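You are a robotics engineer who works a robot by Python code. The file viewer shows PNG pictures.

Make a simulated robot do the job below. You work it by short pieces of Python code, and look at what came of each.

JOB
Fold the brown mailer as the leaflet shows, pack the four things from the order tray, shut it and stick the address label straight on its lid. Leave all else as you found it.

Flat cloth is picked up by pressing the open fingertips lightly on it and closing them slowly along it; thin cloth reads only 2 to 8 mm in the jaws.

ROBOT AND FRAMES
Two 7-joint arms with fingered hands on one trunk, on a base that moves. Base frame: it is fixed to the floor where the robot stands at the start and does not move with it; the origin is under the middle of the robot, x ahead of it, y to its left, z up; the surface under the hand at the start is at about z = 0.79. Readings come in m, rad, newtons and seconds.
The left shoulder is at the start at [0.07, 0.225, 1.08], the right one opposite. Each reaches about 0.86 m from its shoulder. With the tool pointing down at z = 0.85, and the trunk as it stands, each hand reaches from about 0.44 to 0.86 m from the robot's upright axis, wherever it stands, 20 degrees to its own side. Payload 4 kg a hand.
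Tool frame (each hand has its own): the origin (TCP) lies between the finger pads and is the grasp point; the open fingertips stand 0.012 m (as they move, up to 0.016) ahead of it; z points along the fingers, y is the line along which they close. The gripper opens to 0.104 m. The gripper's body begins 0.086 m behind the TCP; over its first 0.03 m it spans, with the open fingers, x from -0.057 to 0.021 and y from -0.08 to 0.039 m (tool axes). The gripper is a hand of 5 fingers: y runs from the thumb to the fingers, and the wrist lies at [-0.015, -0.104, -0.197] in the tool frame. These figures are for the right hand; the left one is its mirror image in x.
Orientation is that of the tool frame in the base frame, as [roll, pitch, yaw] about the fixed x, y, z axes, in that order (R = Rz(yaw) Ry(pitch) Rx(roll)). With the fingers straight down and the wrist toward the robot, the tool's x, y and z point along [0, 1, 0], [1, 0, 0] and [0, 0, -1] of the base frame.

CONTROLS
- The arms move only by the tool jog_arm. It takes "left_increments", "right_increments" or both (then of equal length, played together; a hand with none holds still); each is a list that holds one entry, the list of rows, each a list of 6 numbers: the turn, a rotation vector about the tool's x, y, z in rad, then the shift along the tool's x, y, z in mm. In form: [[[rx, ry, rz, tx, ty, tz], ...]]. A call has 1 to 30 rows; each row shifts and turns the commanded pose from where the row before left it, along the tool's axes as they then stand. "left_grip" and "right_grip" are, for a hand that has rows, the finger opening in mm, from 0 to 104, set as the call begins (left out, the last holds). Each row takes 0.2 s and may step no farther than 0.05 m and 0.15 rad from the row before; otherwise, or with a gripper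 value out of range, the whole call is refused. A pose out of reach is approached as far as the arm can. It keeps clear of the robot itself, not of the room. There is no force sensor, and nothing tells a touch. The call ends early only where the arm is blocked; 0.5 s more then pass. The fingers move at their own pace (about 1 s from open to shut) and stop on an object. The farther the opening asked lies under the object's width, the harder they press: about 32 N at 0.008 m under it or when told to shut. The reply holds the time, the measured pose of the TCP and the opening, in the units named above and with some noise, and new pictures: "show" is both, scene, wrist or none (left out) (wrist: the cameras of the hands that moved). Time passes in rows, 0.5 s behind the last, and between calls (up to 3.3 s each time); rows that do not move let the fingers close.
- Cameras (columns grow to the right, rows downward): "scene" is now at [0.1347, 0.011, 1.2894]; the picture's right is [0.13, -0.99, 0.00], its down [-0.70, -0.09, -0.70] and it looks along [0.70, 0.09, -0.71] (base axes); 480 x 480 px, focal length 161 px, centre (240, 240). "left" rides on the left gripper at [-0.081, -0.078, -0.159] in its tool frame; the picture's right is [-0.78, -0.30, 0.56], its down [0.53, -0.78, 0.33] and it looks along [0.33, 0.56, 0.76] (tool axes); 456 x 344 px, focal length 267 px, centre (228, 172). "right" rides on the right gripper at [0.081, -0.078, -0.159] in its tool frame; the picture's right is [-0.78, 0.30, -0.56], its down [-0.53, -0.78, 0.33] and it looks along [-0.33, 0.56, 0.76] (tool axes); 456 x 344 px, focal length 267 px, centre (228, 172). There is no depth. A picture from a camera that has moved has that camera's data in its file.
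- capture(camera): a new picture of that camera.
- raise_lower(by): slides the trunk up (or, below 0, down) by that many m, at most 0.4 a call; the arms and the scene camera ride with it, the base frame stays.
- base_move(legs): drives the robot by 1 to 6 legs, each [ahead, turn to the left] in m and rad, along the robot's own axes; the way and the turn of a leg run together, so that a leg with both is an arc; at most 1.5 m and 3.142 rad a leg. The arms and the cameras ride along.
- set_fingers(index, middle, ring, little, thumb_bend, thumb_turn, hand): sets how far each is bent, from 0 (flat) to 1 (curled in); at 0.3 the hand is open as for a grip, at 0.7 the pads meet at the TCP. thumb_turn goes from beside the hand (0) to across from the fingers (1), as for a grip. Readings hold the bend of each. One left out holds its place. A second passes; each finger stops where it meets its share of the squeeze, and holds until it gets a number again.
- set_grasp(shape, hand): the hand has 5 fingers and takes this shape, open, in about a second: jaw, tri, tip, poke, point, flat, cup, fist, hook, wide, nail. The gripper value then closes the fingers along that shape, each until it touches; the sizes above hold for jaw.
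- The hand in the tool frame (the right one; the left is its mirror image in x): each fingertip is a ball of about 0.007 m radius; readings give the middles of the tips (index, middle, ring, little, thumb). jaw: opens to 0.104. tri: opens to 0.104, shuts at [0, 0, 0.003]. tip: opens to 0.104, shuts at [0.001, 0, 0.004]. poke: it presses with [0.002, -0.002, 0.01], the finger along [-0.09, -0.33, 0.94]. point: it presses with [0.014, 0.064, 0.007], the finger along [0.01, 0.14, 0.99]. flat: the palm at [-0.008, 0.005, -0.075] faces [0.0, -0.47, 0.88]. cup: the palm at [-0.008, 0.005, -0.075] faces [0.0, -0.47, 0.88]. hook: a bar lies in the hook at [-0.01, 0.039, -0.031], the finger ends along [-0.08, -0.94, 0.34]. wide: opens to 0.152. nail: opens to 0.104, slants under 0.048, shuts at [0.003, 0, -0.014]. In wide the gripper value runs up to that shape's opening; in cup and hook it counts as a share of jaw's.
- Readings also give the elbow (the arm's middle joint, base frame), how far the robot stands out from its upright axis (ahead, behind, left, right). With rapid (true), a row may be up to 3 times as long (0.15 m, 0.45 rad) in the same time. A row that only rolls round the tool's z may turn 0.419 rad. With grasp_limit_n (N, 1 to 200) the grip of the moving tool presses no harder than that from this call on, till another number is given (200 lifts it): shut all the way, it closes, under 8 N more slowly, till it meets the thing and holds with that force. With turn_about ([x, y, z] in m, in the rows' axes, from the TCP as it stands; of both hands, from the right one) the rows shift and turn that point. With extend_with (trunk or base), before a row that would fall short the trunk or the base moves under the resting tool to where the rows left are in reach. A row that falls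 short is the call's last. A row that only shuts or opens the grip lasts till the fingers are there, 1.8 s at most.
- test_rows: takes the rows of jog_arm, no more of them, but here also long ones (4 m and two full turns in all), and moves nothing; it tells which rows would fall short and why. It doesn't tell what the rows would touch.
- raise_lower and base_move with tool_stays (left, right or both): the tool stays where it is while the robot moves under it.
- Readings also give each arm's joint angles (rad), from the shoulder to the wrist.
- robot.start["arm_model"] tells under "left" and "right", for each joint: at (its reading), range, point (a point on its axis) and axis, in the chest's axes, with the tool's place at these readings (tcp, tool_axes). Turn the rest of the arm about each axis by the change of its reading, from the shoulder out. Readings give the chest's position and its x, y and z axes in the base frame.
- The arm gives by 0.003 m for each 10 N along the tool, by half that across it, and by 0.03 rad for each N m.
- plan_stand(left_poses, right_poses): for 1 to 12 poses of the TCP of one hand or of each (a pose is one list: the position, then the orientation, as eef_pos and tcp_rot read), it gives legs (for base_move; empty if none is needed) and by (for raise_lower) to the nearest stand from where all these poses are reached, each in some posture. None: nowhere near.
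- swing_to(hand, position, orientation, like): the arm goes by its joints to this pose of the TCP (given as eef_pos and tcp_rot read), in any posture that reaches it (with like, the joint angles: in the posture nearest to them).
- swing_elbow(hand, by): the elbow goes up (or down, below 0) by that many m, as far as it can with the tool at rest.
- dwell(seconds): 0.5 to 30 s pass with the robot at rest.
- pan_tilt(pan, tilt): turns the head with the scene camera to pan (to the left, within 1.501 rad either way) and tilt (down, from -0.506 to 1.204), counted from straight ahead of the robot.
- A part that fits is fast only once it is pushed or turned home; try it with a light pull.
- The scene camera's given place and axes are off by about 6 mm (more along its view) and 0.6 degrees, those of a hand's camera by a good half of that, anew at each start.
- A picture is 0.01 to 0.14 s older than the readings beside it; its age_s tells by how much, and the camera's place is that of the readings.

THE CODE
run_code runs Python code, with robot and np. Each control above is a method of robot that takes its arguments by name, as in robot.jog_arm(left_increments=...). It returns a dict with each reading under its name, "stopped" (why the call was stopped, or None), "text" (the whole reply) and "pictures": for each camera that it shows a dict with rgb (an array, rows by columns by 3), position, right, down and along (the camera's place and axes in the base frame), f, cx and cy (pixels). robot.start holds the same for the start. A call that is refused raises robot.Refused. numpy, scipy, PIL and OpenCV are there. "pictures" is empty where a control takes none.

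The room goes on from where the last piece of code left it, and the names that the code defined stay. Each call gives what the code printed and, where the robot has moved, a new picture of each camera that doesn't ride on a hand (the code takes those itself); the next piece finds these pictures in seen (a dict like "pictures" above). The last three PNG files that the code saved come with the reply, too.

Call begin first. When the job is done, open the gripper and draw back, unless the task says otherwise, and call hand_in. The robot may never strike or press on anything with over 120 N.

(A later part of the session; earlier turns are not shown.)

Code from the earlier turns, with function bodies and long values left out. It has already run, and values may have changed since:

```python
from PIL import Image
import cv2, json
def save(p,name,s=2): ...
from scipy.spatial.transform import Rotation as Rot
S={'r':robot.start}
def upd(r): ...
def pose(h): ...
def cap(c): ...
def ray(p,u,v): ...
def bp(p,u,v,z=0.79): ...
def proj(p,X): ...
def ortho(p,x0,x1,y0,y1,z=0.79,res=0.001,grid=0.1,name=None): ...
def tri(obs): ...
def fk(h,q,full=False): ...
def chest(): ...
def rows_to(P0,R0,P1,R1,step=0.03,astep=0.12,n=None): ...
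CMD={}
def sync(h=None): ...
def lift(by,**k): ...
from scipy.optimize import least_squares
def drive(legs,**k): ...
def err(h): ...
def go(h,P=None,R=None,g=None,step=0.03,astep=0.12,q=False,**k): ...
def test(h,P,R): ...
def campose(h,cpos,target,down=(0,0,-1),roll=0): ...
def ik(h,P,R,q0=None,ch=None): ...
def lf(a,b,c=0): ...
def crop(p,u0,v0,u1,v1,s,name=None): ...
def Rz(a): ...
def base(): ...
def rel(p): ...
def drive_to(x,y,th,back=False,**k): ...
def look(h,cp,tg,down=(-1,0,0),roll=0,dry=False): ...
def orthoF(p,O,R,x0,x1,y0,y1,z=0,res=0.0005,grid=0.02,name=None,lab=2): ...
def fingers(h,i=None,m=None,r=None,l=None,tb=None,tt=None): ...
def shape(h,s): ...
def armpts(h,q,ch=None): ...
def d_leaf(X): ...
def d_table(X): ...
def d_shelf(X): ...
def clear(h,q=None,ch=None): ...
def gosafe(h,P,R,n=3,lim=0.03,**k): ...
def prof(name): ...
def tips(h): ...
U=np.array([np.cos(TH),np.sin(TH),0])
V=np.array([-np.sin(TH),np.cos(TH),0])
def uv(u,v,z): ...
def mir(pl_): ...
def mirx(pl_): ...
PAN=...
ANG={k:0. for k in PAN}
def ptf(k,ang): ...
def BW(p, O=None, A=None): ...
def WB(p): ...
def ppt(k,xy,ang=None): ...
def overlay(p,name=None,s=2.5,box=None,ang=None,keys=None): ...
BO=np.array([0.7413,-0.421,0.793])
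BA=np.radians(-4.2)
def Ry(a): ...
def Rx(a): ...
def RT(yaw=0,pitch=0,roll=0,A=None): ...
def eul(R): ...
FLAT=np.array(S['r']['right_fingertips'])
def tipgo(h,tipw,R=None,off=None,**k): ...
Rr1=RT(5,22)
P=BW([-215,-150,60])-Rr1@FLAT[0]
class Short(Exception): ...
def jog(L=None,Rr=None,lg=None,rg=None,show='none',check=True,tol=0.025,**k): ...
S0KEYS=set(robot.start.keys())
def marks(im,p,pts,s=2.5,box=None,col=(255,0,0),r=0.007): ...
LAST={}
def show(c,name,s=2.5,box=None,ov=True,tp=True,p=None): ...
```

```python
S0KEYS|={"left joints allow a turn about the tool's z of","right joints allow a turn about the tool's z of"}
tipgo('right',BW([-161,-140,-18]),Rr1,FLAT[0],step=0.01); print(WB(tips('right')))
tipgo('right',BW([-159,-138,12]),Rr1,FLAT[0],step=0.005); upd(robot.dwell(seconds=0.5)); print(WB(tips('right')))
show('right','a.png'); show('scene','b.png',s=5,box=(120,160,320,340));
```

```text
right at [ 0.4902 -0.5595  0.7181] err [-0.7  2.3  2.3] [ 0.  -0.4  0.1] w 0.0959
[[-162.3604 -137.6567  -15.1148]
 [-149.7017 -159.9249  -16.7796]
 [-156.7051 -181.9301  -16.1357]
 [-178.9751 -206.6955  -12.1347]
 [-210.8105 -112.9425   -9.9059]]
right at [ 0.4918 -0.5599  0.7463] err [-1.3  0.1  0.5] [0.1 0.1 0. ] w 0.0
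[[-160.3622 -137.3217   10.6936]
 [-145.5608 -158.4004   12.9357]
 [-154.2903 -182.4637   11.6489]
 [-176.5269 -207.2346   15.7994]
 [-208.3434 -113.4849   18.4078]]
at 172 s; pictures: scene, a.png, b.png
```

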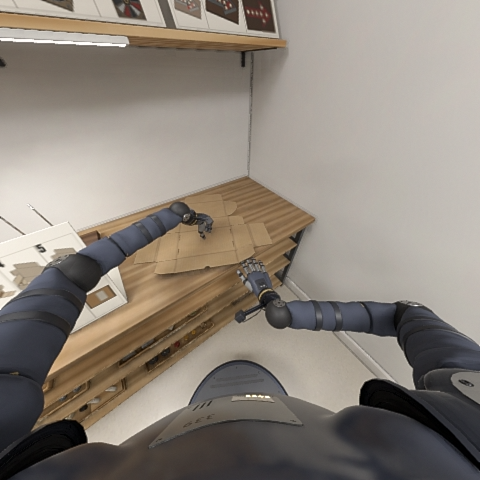

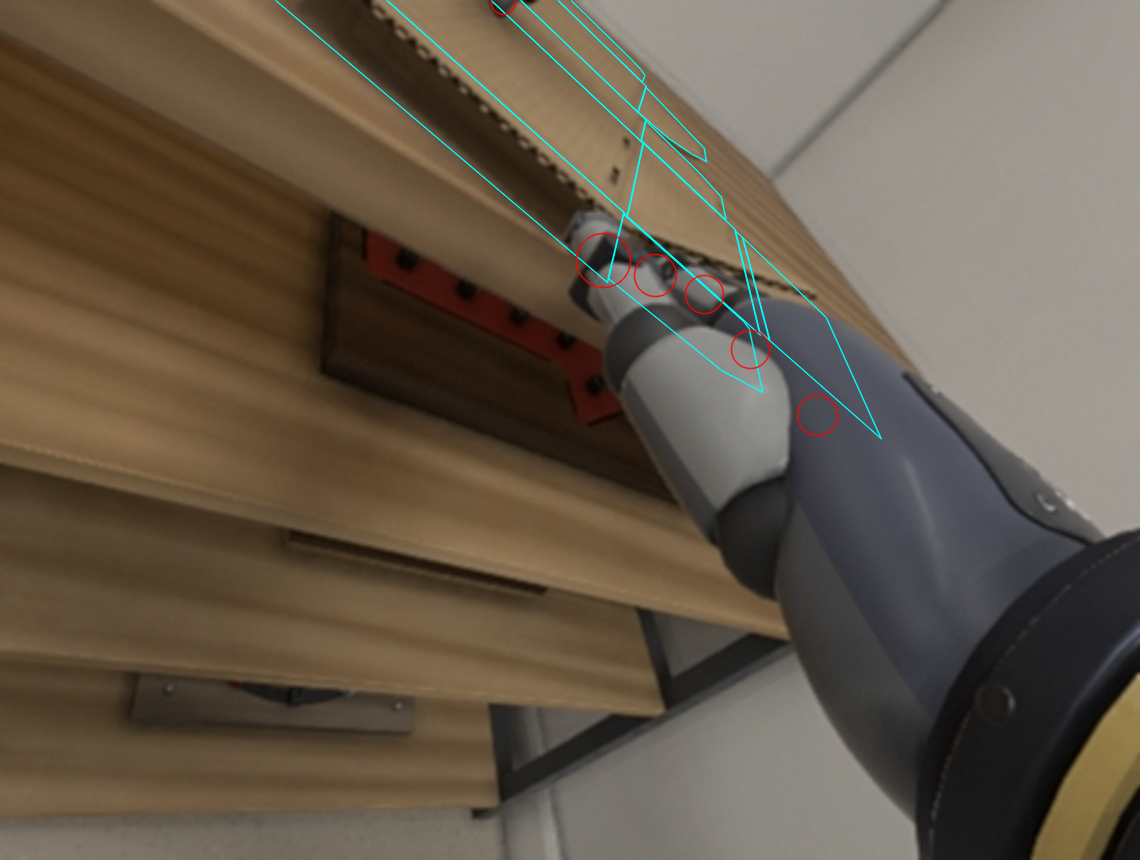

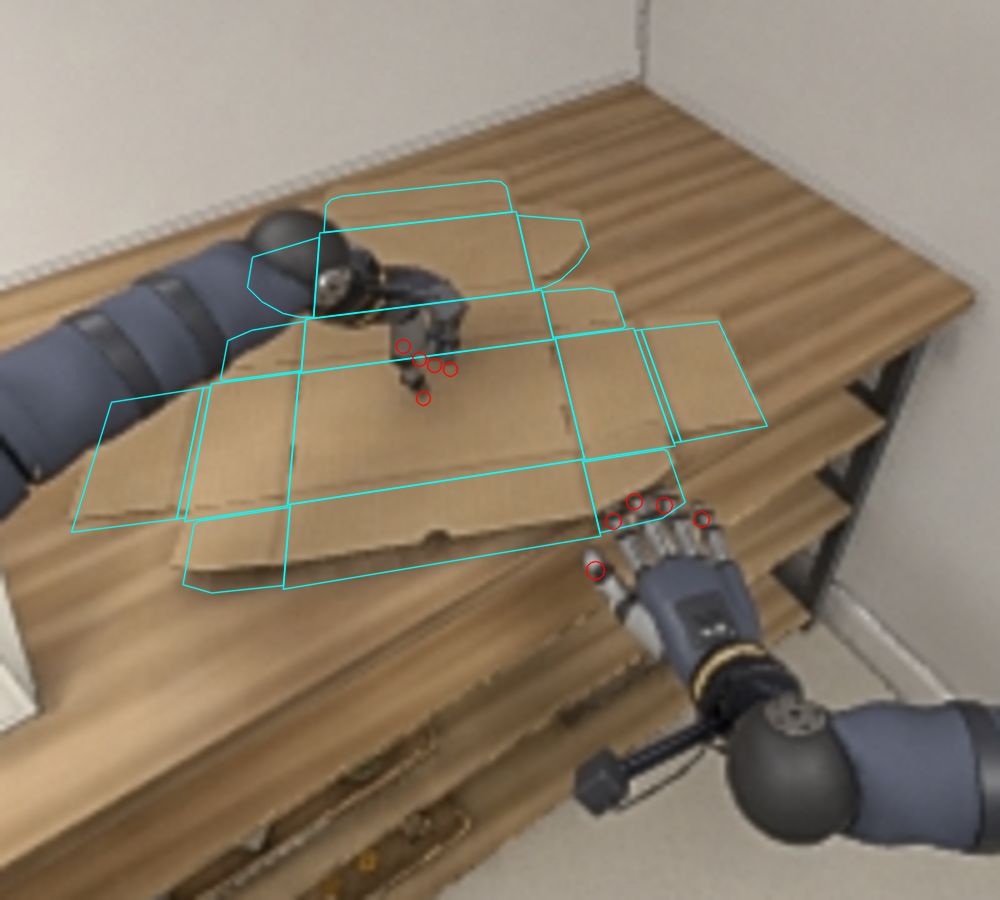

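```python
def path(h,wps,off=np.zeros(3),step=0.012,astep=0.1,g=None,**k):
    """wps: list of (world point, R or None) for the point `off` of the tool"""
    P0,R0=CMD[h]; rows=[]
    for X,R in wps:
        R=R0 if R is None else R; P=np.array(X)-R@off
        rows+=rows_to(P0,R0,P,R,step,astep); P0,R0=P,R
    r=jog(L=rows,lg=g,**k) if h=='left' else jog(Rr=rows,rg=g,**k)
    return r
def arcF(phi,r,y,d=9.5):
    a=np.radians(phi); return BW([-82-r*np.cos(a)-d*np.sin(a),y,r*np.sin(a)-d*np.cos(a)])
path('right',[(BW([-150,-130,13]),None),(BW([-150,-40,14]),None)],FLAT[0]); print(WB(tips('right')))
path('right',[(arcF(a,62,-55),None) for a in range(30,96,10)]+[(arcF(95,62,-55),None)],FLAT[1]); upd(robot.dwell(seconds=1.0)); print(WB(tips('right')),err('right'),err('left'))
ANG['F']=95
i1=show('scene',None,s=4,box=(120,160,320,340)); show('left','a.png')
path('right',[(BW([-185,-55,60]),None)],FLAT[1]); upd(robot.dwell(seconds=1.5))
i2=show('scene',None,s=4,box=(120,160,320,340)); Image.fromarray(np.hstack([i1,i2])).save('b.png'); show('right','c.png');
```

```text
[[-148.0737  -39.7139   18.2501]
 [-136.2415  -63.3918   12.3396]
 [-143.8502  -84.8064   14.0868]
 [-166.0871 -109.0593   18.5579]
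 [-197.439   -15.1546   21.2158]]
[[ -98.4263  -30.5934   66.5332]
 [ -84.2378  -51.1621   68.3402]
 [ -91.8334  -75.0729   66.8876]
 [-115.2245  -99.5707   70.2274]
 [-147.5188   -5.982    72.7422]] (array([0.5, 2.6, 2.7]), array([ 0.1, -0.2,  0.4])) (array([ 1.7, -2.9,  6.9]), array([-0.1, -0. ,  0.1]))
at 182 s; pictures: scene, a.png, b.png, c.png
```

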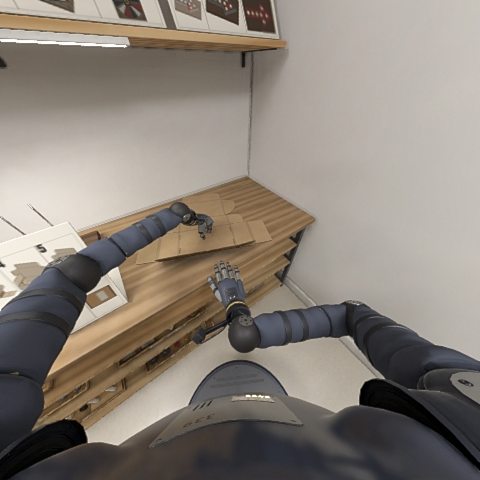

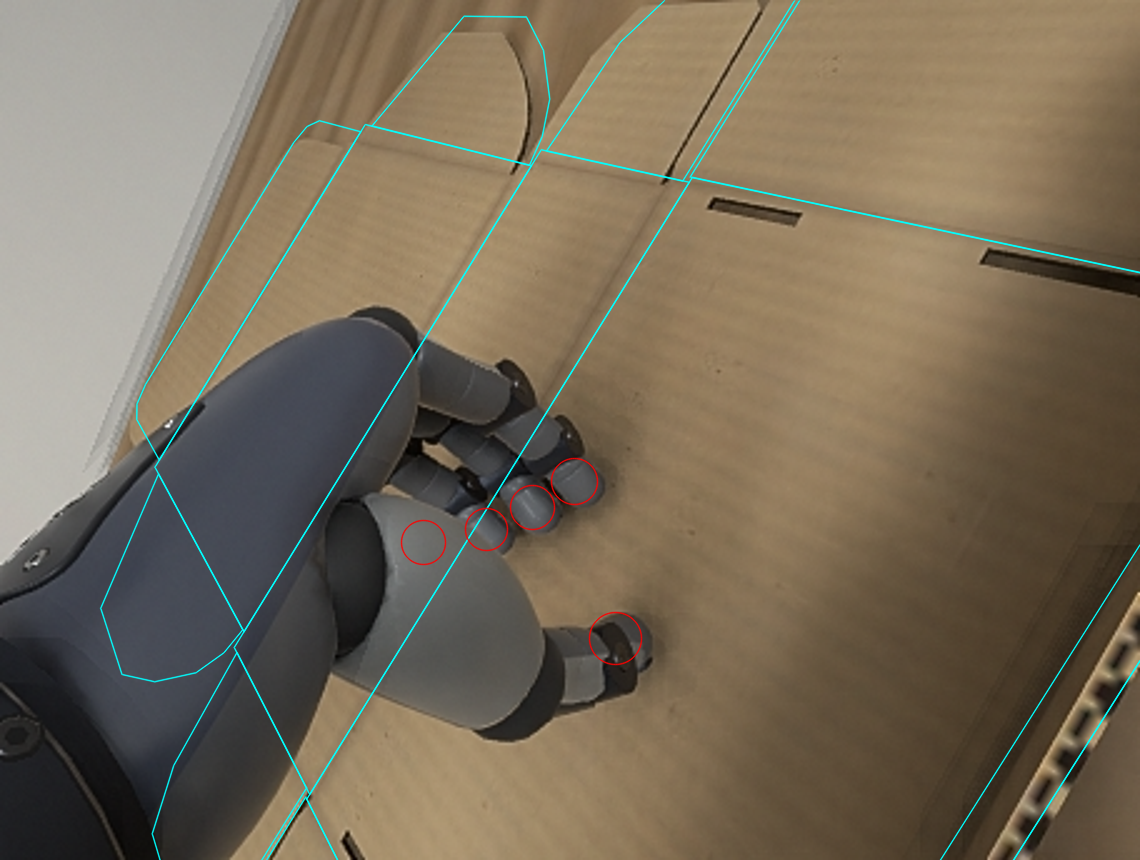

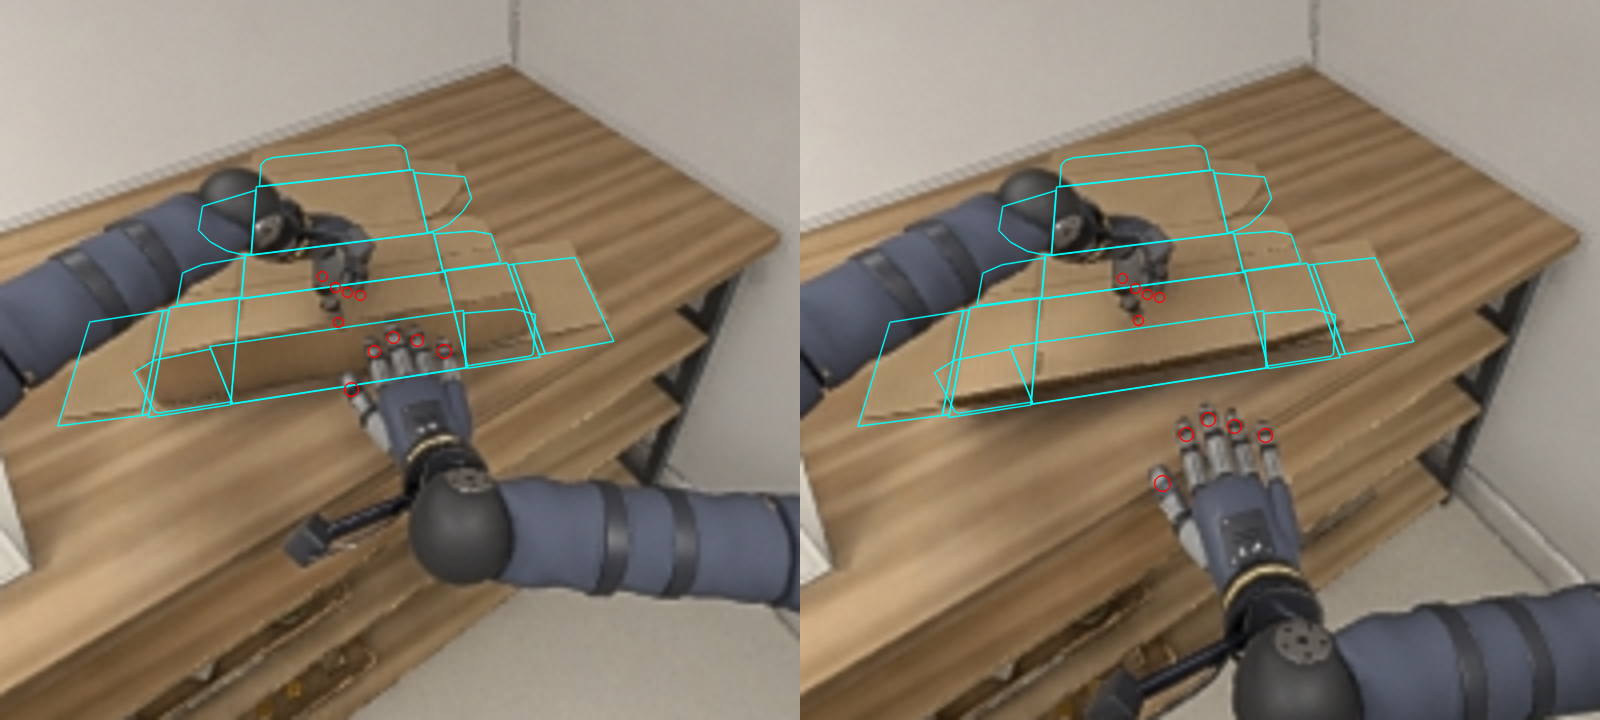

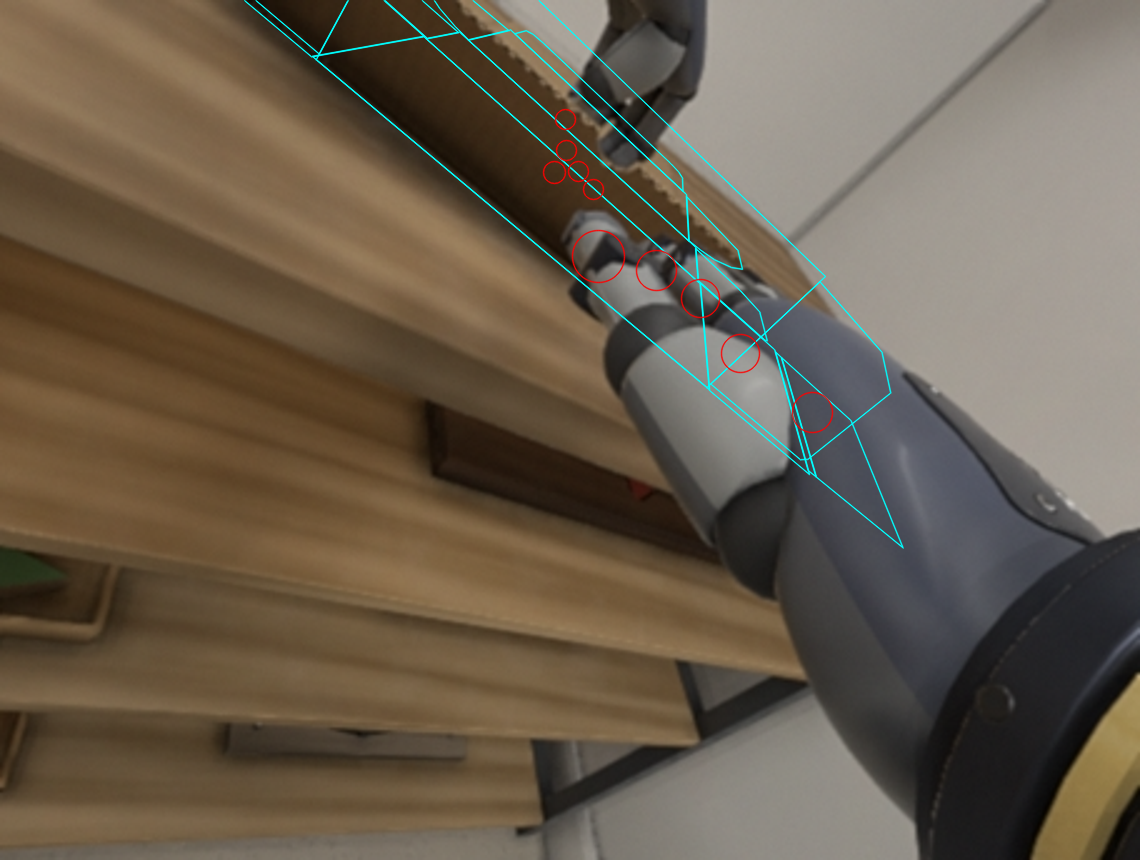

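```python
def fit(obs,free=(),pose_free=True,apply=True,zfree=False):
    """obs: (pic, panel, (x,y), (u,v)) or (pic, panel, ((x0,y0),(x1,y1)), (u,v)) for a point on a line"""
    global BO,BA
    def unpack(x):
        a=dict(ANG); O=BO.copy(); A=BA
        for i,k in enumerate(free): a[k]=x[4+i]
        if pose_free: O[:2]+=x[:2]/1000; A=A+np.radians(x[2])
        if zfree: O[2]+=x[3]/1000
        return a,O,A
    def f(x):
        a,O,A=unpack(x); res=[]
        for p,k,xy,uv_ in obs:
            q=proj(p,BW(ppt(k,xy,a),O,A))
            if len(q)==1: res+=list(q[0]-uv_)
            else:
                d=q[1]-q[0]; d/=np.linalg.norm(d); e=np.array(uv_)-q[0]; res.append(d[0]*e[1]-d[1]*e[0])
        return np.r_[res,1e-3*(x-x0)]
    x0=np.r_[0,0,0,0,[ANG[k] for k in free]].astype(float)
    s=least_squares(f,x0); a,O,A=unpack(s.x)
    print('shift',s.x[:4].round(1),{k:round(a[k],1) for k in free},'res',f(s.x)[:-len(x0)].round(1))
    if apply: ANG.update(a); BO,BA=O,A
def px(u,v,s=2.5,box=(0,0)): return (u/s+box[0],v/s+box[1])
pa=LAST['left']
SL={'RB':(42.5,-122.5),'RF':(-42.5,-122.5),'LB':(42.5,122.5),'LF':(-42.5,122.5)}
fit([(pa,'base',SL['RB'],px(755,212)),(pa,'base',(84,-126),px(665,183)),(pa,'lid',(167,-118),px(513,174)),(pa,'base',(84,126),px(308,795))])
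ANG['F']=57
show('left','a.png'); show('right','b.png');
```

```text
shift [ 3.6 -0.9  2.   0. ] {} res [ 0.8 -0.7 -0.4 -0.1 -0.4 -0.7 -1.4  0.6]
at 182 s; pictures: a.png, b.png
```

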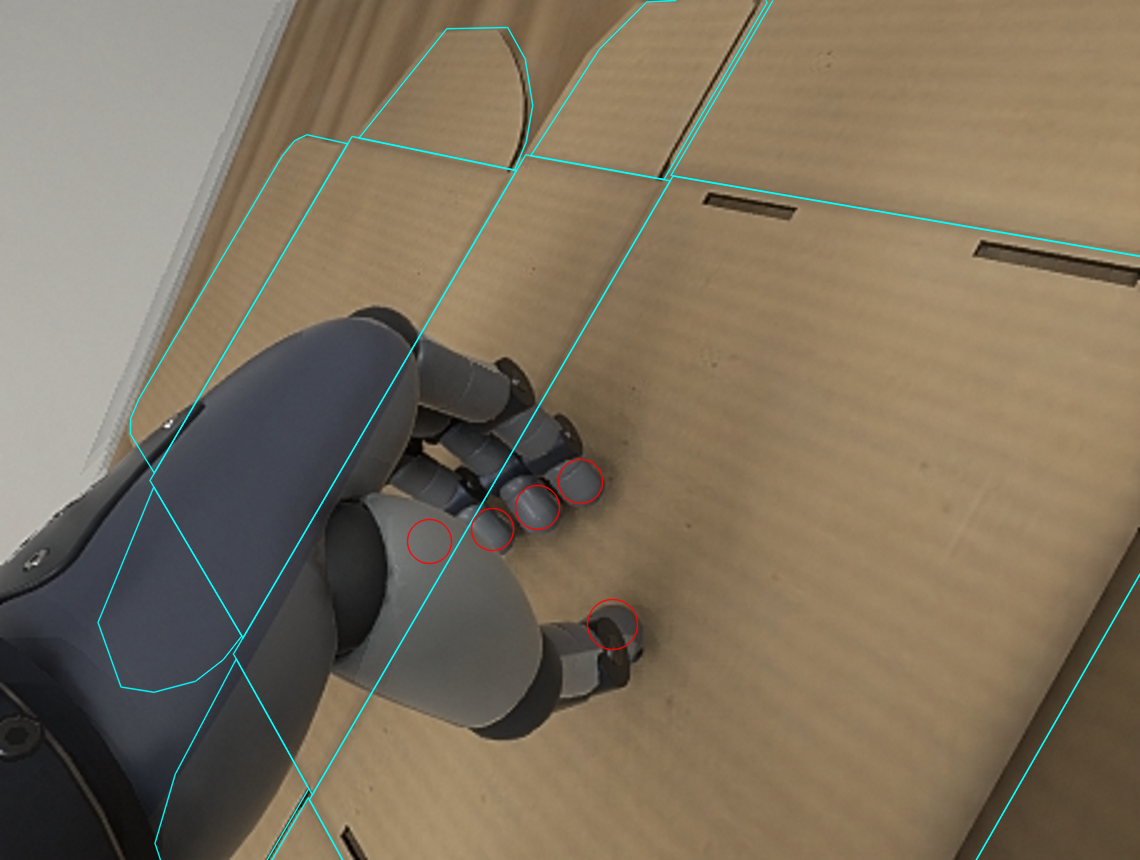

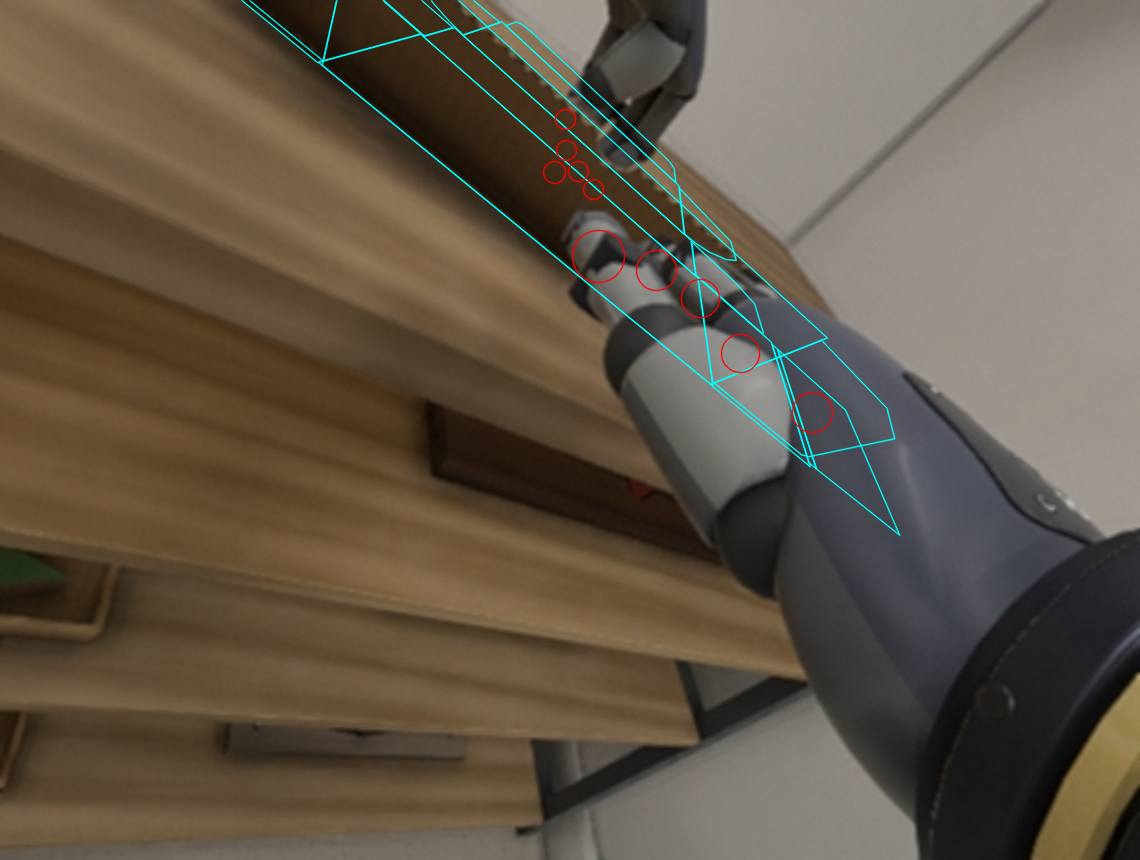

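```python
go('left',BW([30,-10,25]),step=0.01)
go('left',BW([38,-25,25]),RT(-50),g=40); print(clear('left'))
go('left',BW([38,-25,5.5]),step=0.008); print(WB(tips('left')))
Rr1=RT(0,18)
path('right',[(arcF(50,62,-40),Rr1)]+[(arcF(a,62,-40),None) for a in range(60,136,10)]+[(arcF(135,62,-40),None)],FLAT[1]); upd(robot.dwell(seconds=1.5)); print(WB(tips('right')),err('right'),err('left'))
ANG['F']=135
show('left','a.png')
path('right',[(arcF(110,64,-40),None),(BW([-130,-40,75]),None),(BW([-150,-80,120]),None)],FLAT[1])
tipgo('right',BW([-110,-200,140]),RT(30,0),FLAT[1]); upd(robot.dwell(seconds=1.0))
ANG['F']=90
show('scene','b.png',s=5,box=(120,160,320,340)); show('right','c.png');
```

```text
left at [ 0.7754 -0.435   0.8177] err [ 0.9 -2.  -0.3] [0.  0.  0.1] w 0.0287
left at [ 0.7838 -0.4517  0.8185] err [ 1.9 -3.4  0.5] [-0.1 -0.2  0.1] w 0.0372
{'leaf': (0.089, 'fore'), 'table': (0.073, 'hand'), 'shelf': (0.373, 'fore'), 'rwall': (0.514, 'hand'), 'bwall': (0.374, 'hand')}
left at [ 0.7833 -0.4512  0.8048] err [ 1.4 -2.9  6.3] [-0.1 -0.3  0.2] w 0.0387
[[ 51.8192 -50.9121   7.1957]
 [ 65.1944 -41.1805   7.8672]
 [ 78.1401 -30.4893  10.7352]
 [ 90.1917 -22.0601  24.3002]
 [ 21.8681  -6.1692   8.7739]]
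[[ -57.27    -15.6964   56.9276]
 [ -45.6116  -38.2828   59.6699]
 [ -56.7061  -59.2895   53.839 ]
 [ -80.0533  -82.8444   62.004 ]
 [-103.4453   13.3094   65.9187]] (array([-1.3,  1.9,  3.5]), array([ 0.1, -0.8,  0.1])) (array([ 1.5, -3. ,  6.2]), array([ 0.1, -0.2,  0.1]))
right at [ 0.5265 -0.6559  0.9182] err [-2.4  1.4  4.5] [ 0.5 -0.4  0. ] w 0.0
at 197 s; pictures: scene, a.png, b.png, c.png
```

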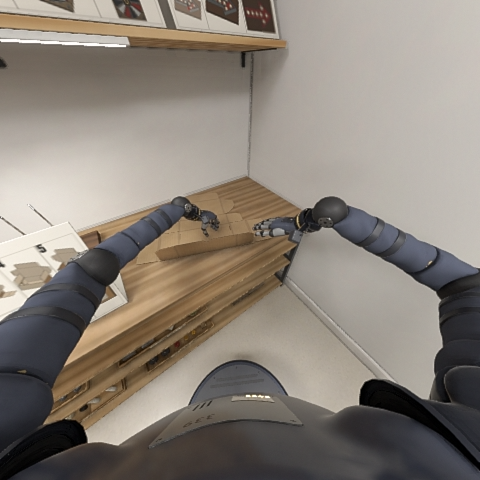

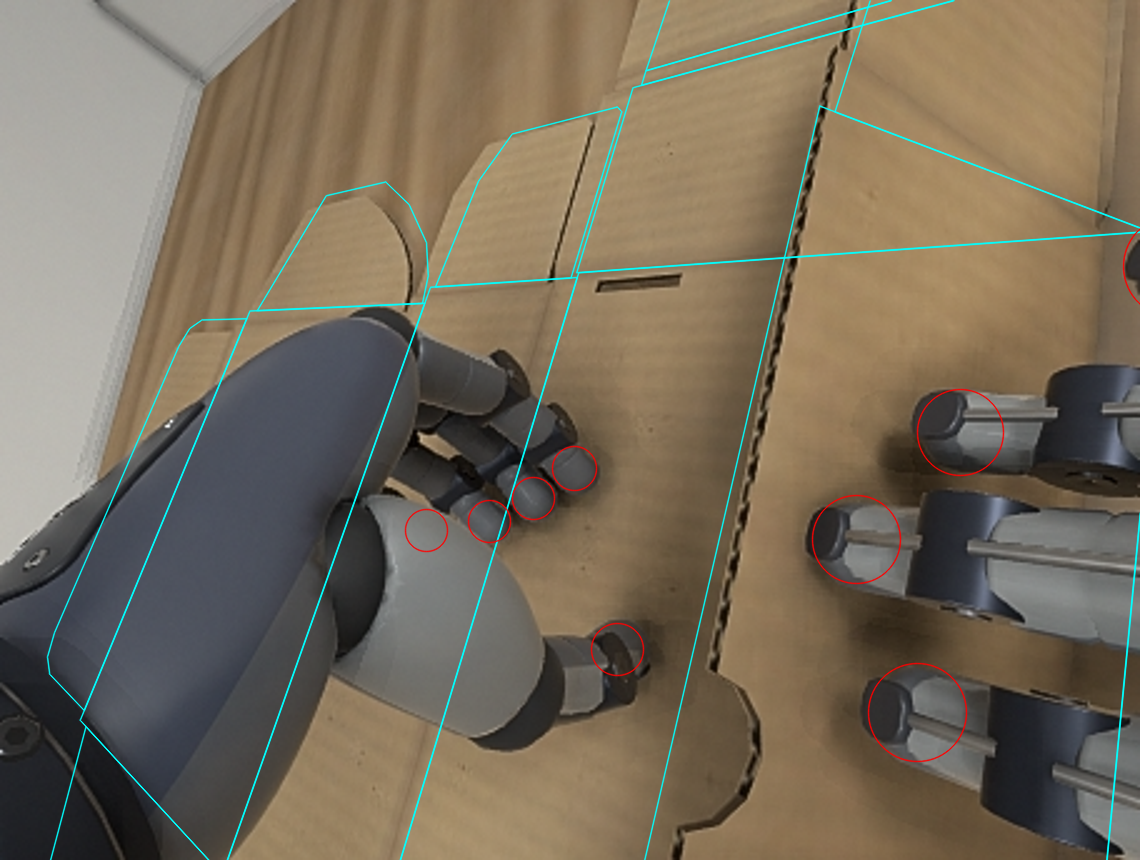

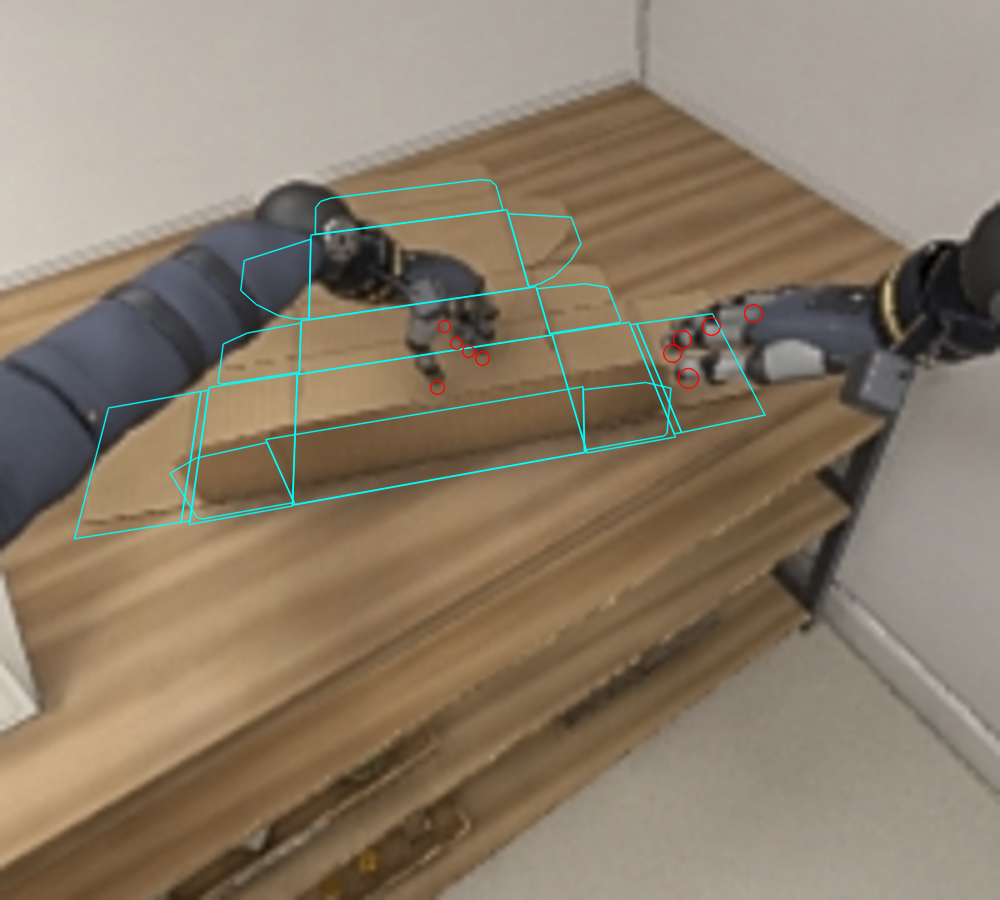

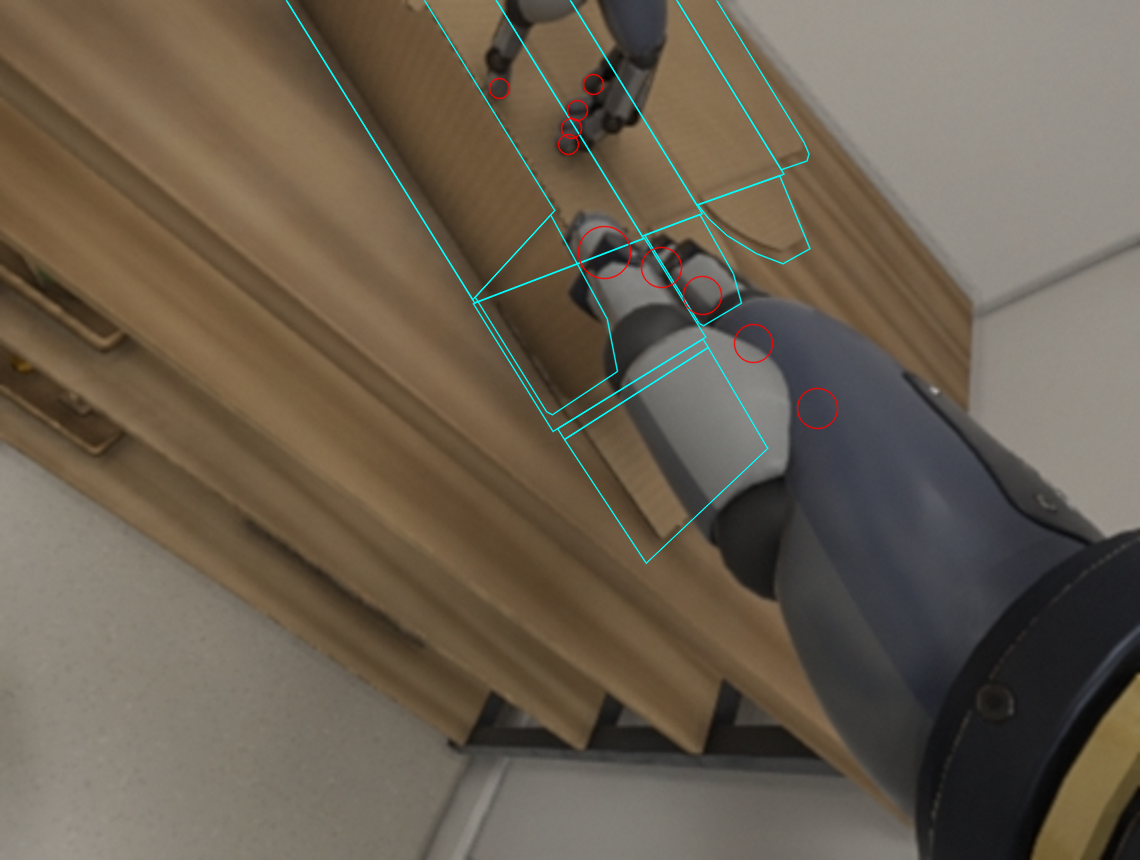

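```python
show('left','a.png',ov=False);
```

```text
at 197 s; pictures: a.png
```

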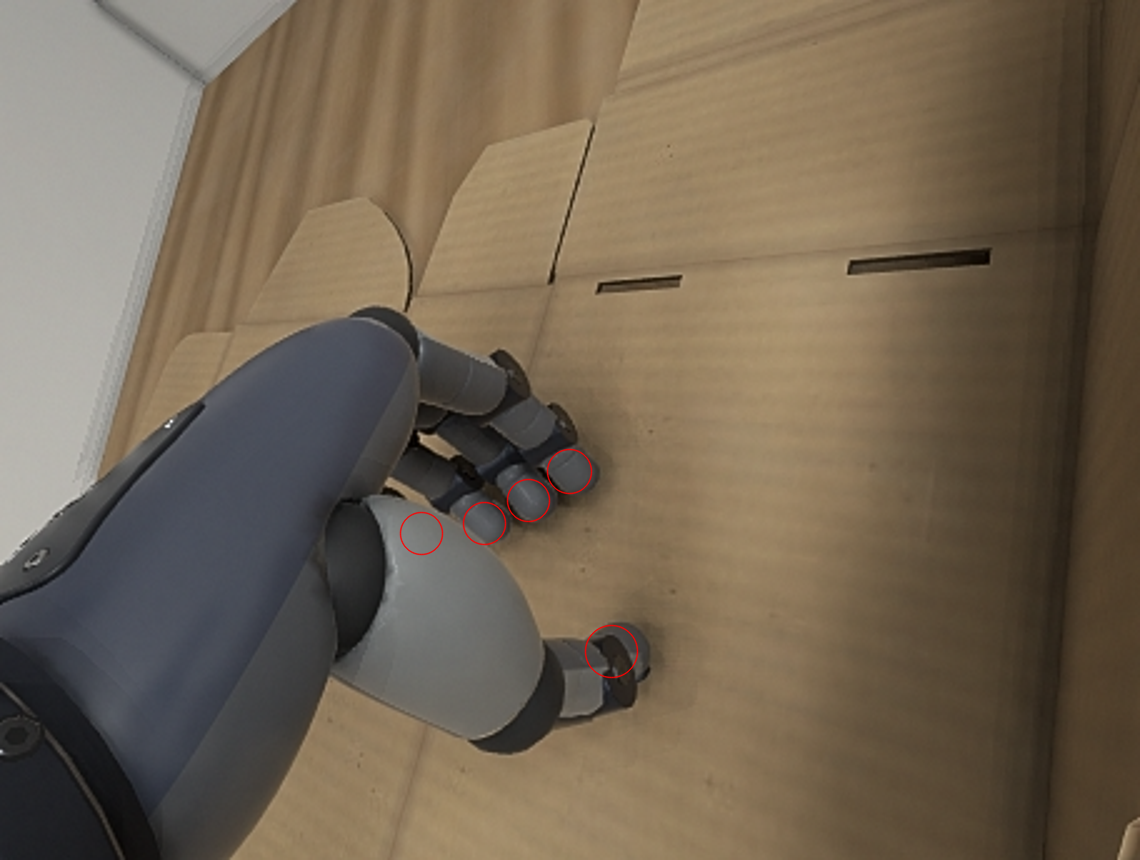

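```python
pa=LAST['left']
fit([(pa,'base',SL['RB'],px(639,284)),(pa,'base',SL['RF'],px(919,261)),(pa,'base',(83.5,-126),px(553,282)),(pa,'lid',(167,-118),px(408,309)),(pa,'base',((82,0),(82,100)),px(392,850))])
tipgo('right',BW([-130,-280,150]),RT(20,0),FLAT[1])
go('left',BW([20,0,130]),RT(-30))
p=look('left',BW([-110,110,330]),BW([-60,70,0]),roll=0.2)
show('left','a.png',p=p);
```

```text
shift [ 6.6 -1.3  1.4  0. ] {} res [ 1.5 -0.4 -0.3 -0.1 -0.1  0.1 -0.7  0.7 -0.5]
right at [ 0.5159 -0.7264  0.9261] err [ 1.3 -0.3  2.4] [ 0.2 -0.3  0. ] w 0.0
left at [ 0.7718 -0.4246  0.9237] err [ 0.3 -1.1  0.7] [-0.2 -0.3  0.2] w 0.0401
left at [ 0.6362 -0.3301  0.9302] err [-0.2  1.   0.9] [-0.  -0.1  0.3] w 0.0401
at 203 s; pictures: scene, a.png
```

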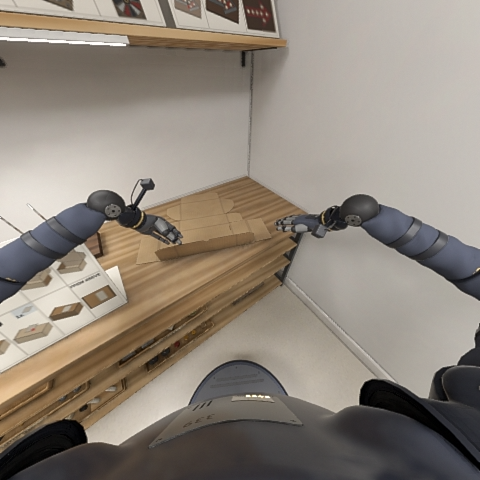

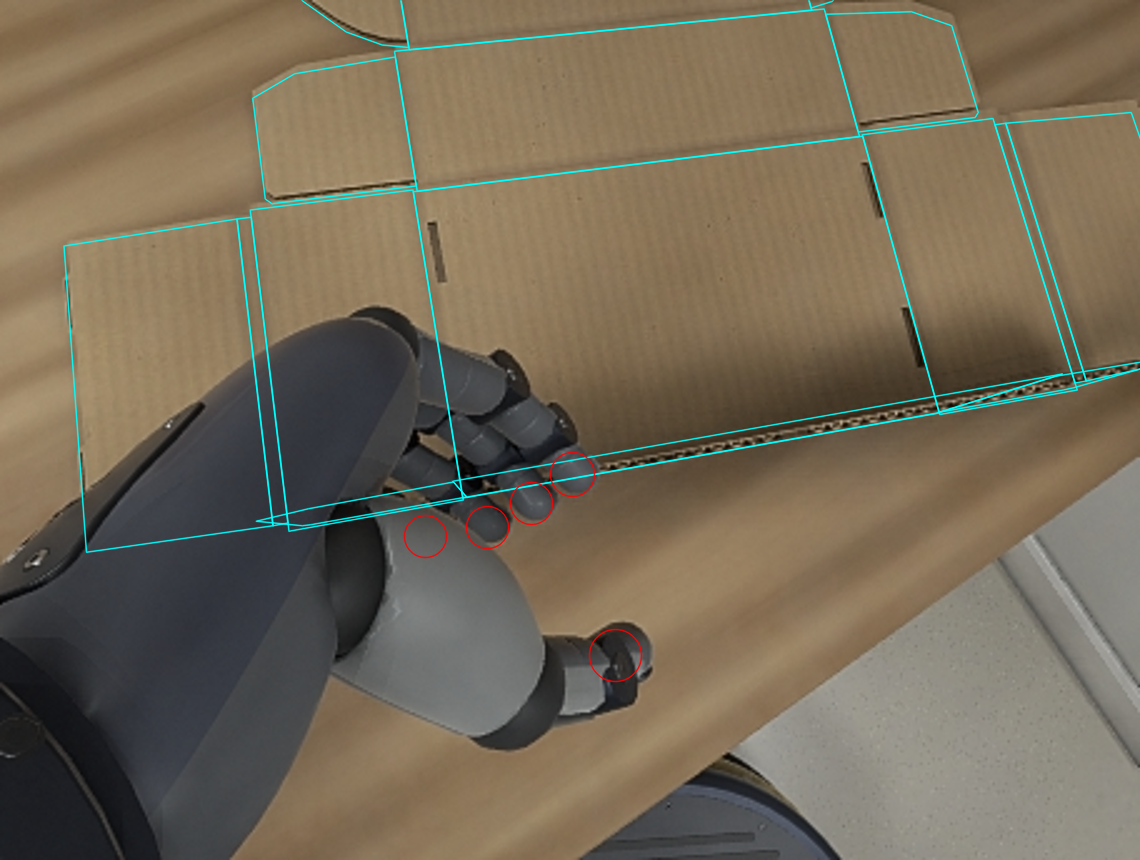

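```python
fit([(p,'base',SL['RB'],px(872,190)),(p,'base',SL['RF'],px(913,337)),(p,'base',SL['LB'],px(437,252)),(p,'base',(84,-126),px(860,123)),(p,'base',(84,126),px(414,182)),
     (p,'F',((-165.5,-100,-1.5),(-165.5,100,-1.5)),px(620,465)),(p,'F',((-165.5,-100,-1.5),(-165.5,100,-1.5)),px(1000,391))],free=['F'])
print(BO,np.degrees(BA),BO@U,BO@V)
go('left',BW([-86,-15,130]),RT(0),g=50)
go('left',BW([-86,-15,58]),step=0.015)
show('left','a.png')
print(WB(tips('left')))
```

```text
shift [ 4.1 -2.1  0.5  0. ] {'F': np.float64(85.4)} res [-0.4  0.5 -0.6 -1.3  0.   0.6 -0.8  0.5  1.5 -0.1 -0.5  0.6]
[ 0.7557 -0.4253  0.793 ] -0.24472174868545274 0.5600231150259974 -0.6620557340026761
left at [ 0.6726 -0.4421  0.9211] err [ 3.  -2.1 -1.9] [-0.1 -0.3  0.3] w 0.0493
left at [ 0.6713 -0.4409  0.8508] err [ 1.7 -0.9 -0.2] [-0.1 -0.3  0.3] w 0.0493
[[ -51.3558  -21.9591   54.1573]
 [ -52.0435   -4.8639   52.8375]
 [ -52.251    10.8399   57.5213]
 [ -49.7855   25.7651   69.0182]
 [-116.9916  -16.3176   54.8501]]
at 207 s; pictures: scene, a.png
```

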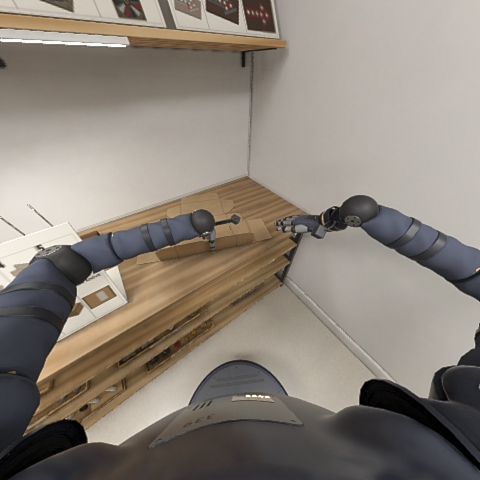

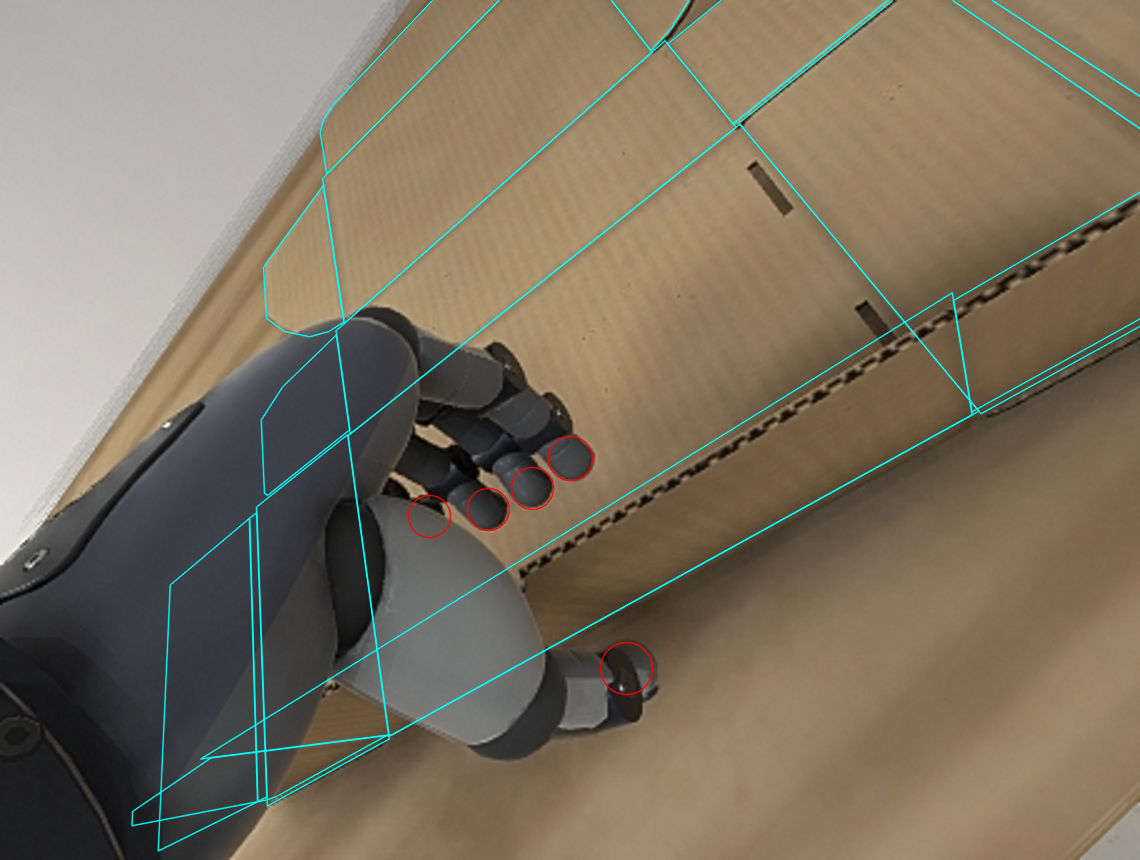

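```python
go('left',BW([-88,-15,58]),g=0,grasp_limit_n=14); upd(robot.dwell(seconds=1.0)); print(S['r']['left_gripper_width'],WB(tips('left')),err('left'))
def boxpath(h,O1,A1,n,dz=0):
    P,R=CMD[h]; loc=Rz(BA).T@(P-BO); Rl=Rz(BA).T@R; w=[]; ex_=[]
    allp=np.vstack([ppt(k,PAN[k][3]) for k in PAN])
    for i in range(1,n+1):
        s=i/n; O=BO+(O1-BO)*s; A=BA+(A1-BA)*s
        w.append((O+Rz(A)@loc+[0,0,dz],Rz(A)@Rl)); X=BW(allp,O,A); ex_.append([(X@U).max(),(X@V).min(),(X@V).max()])
    ex_=np.array(ex_); print('max u %.3f, v from %.3f to %.3f'%(ex_[:,0].max(),ex_[:,1].min(),ex_[:,2].max()))
    return w
O1=uv(0.41,-0.70,0.793); A1=np.radians(-66)
w=boxpath('left',O1,A1,12)
q,a,b_=ik('left',*w[-1]); print(q,a,b_,clear('left',q))
show('left','a.png');
```

```text
left at [ 0.6693 -0.4402  0.8521] err [ 1.7 -0.3  1.1] [-0.1 -0.3  0.3] w 0.0372
0.0035 [[-76.7627 -21.0951  55.8499]
 [-76.6469  -4.7954  54.7346]
 [-80.2551  11.689   58.6019]
 [-74.197   27.6343  70.5144]
 [-97.8934 -15.5108  55.7473]] (array([ 1.6, -0.4,  1. ]), array([-0.1, -0.3,  0.3]))
max u 0.953, v from -1.111 to -0.362
[ 1.2416  0.7006 -1.4426  1.8811  1.1665 -0.9318  0.2333] 6.1839968593947e-06 7.69981907519714e-05 {'leaf': (0.085, 'upper'), 'table': (0.106, 'hand'), 'shelf': (0.42, 'upper'), 'rwall': (0.593, 'hand'), 'bwall': (0.523, 'upper')}
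at 209 s; pictures: scene, a.png
```

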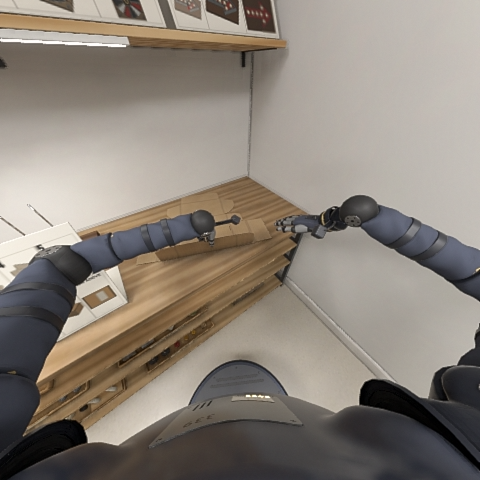

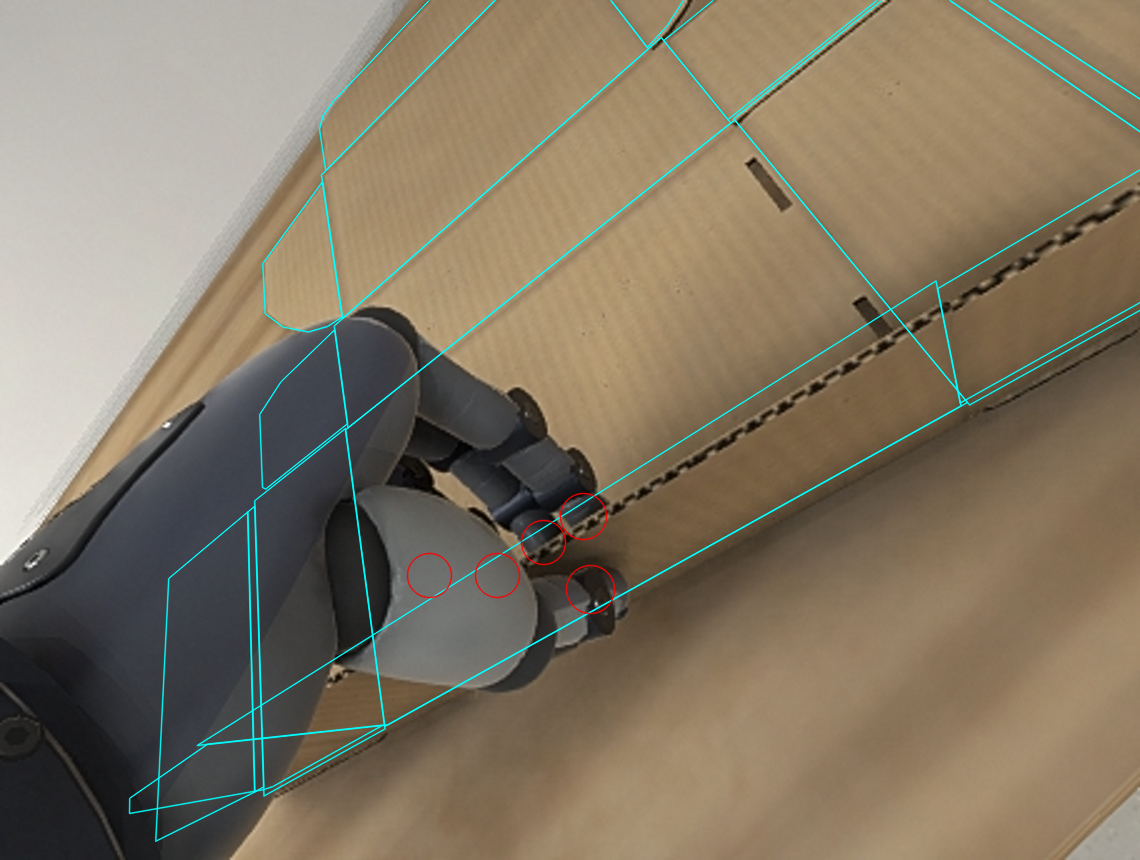

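```python
w=boxpath('left',O1,A1,28,dz=0.001)
path('left',w,step=0.02); upd(robot.dwell(seconds=1.0))
BO,BA=O1.copy(),A1
print(err('left'),S['r']['left_gripper_width'],clear('left'))
show('left','a.png'); show('scene','b.png',s=4,box=(120,140,380,360));
```

```text
max u 0.964, v from -1.111 to -0.357
(array([ 1.9, -1.6,  1.3]), array([-0.3, -0.3,  0.1])) 0.0001 {'leaf': (0.088, 'upper'), 'table': (0.106, 'hand'), 'shelf': (0.402, 'upper'), 'rwall': (0.592, 'hand'), 'bwall': (0.517, 'upper')}
at 216 s; pictures: scene, a.png, b.png
```

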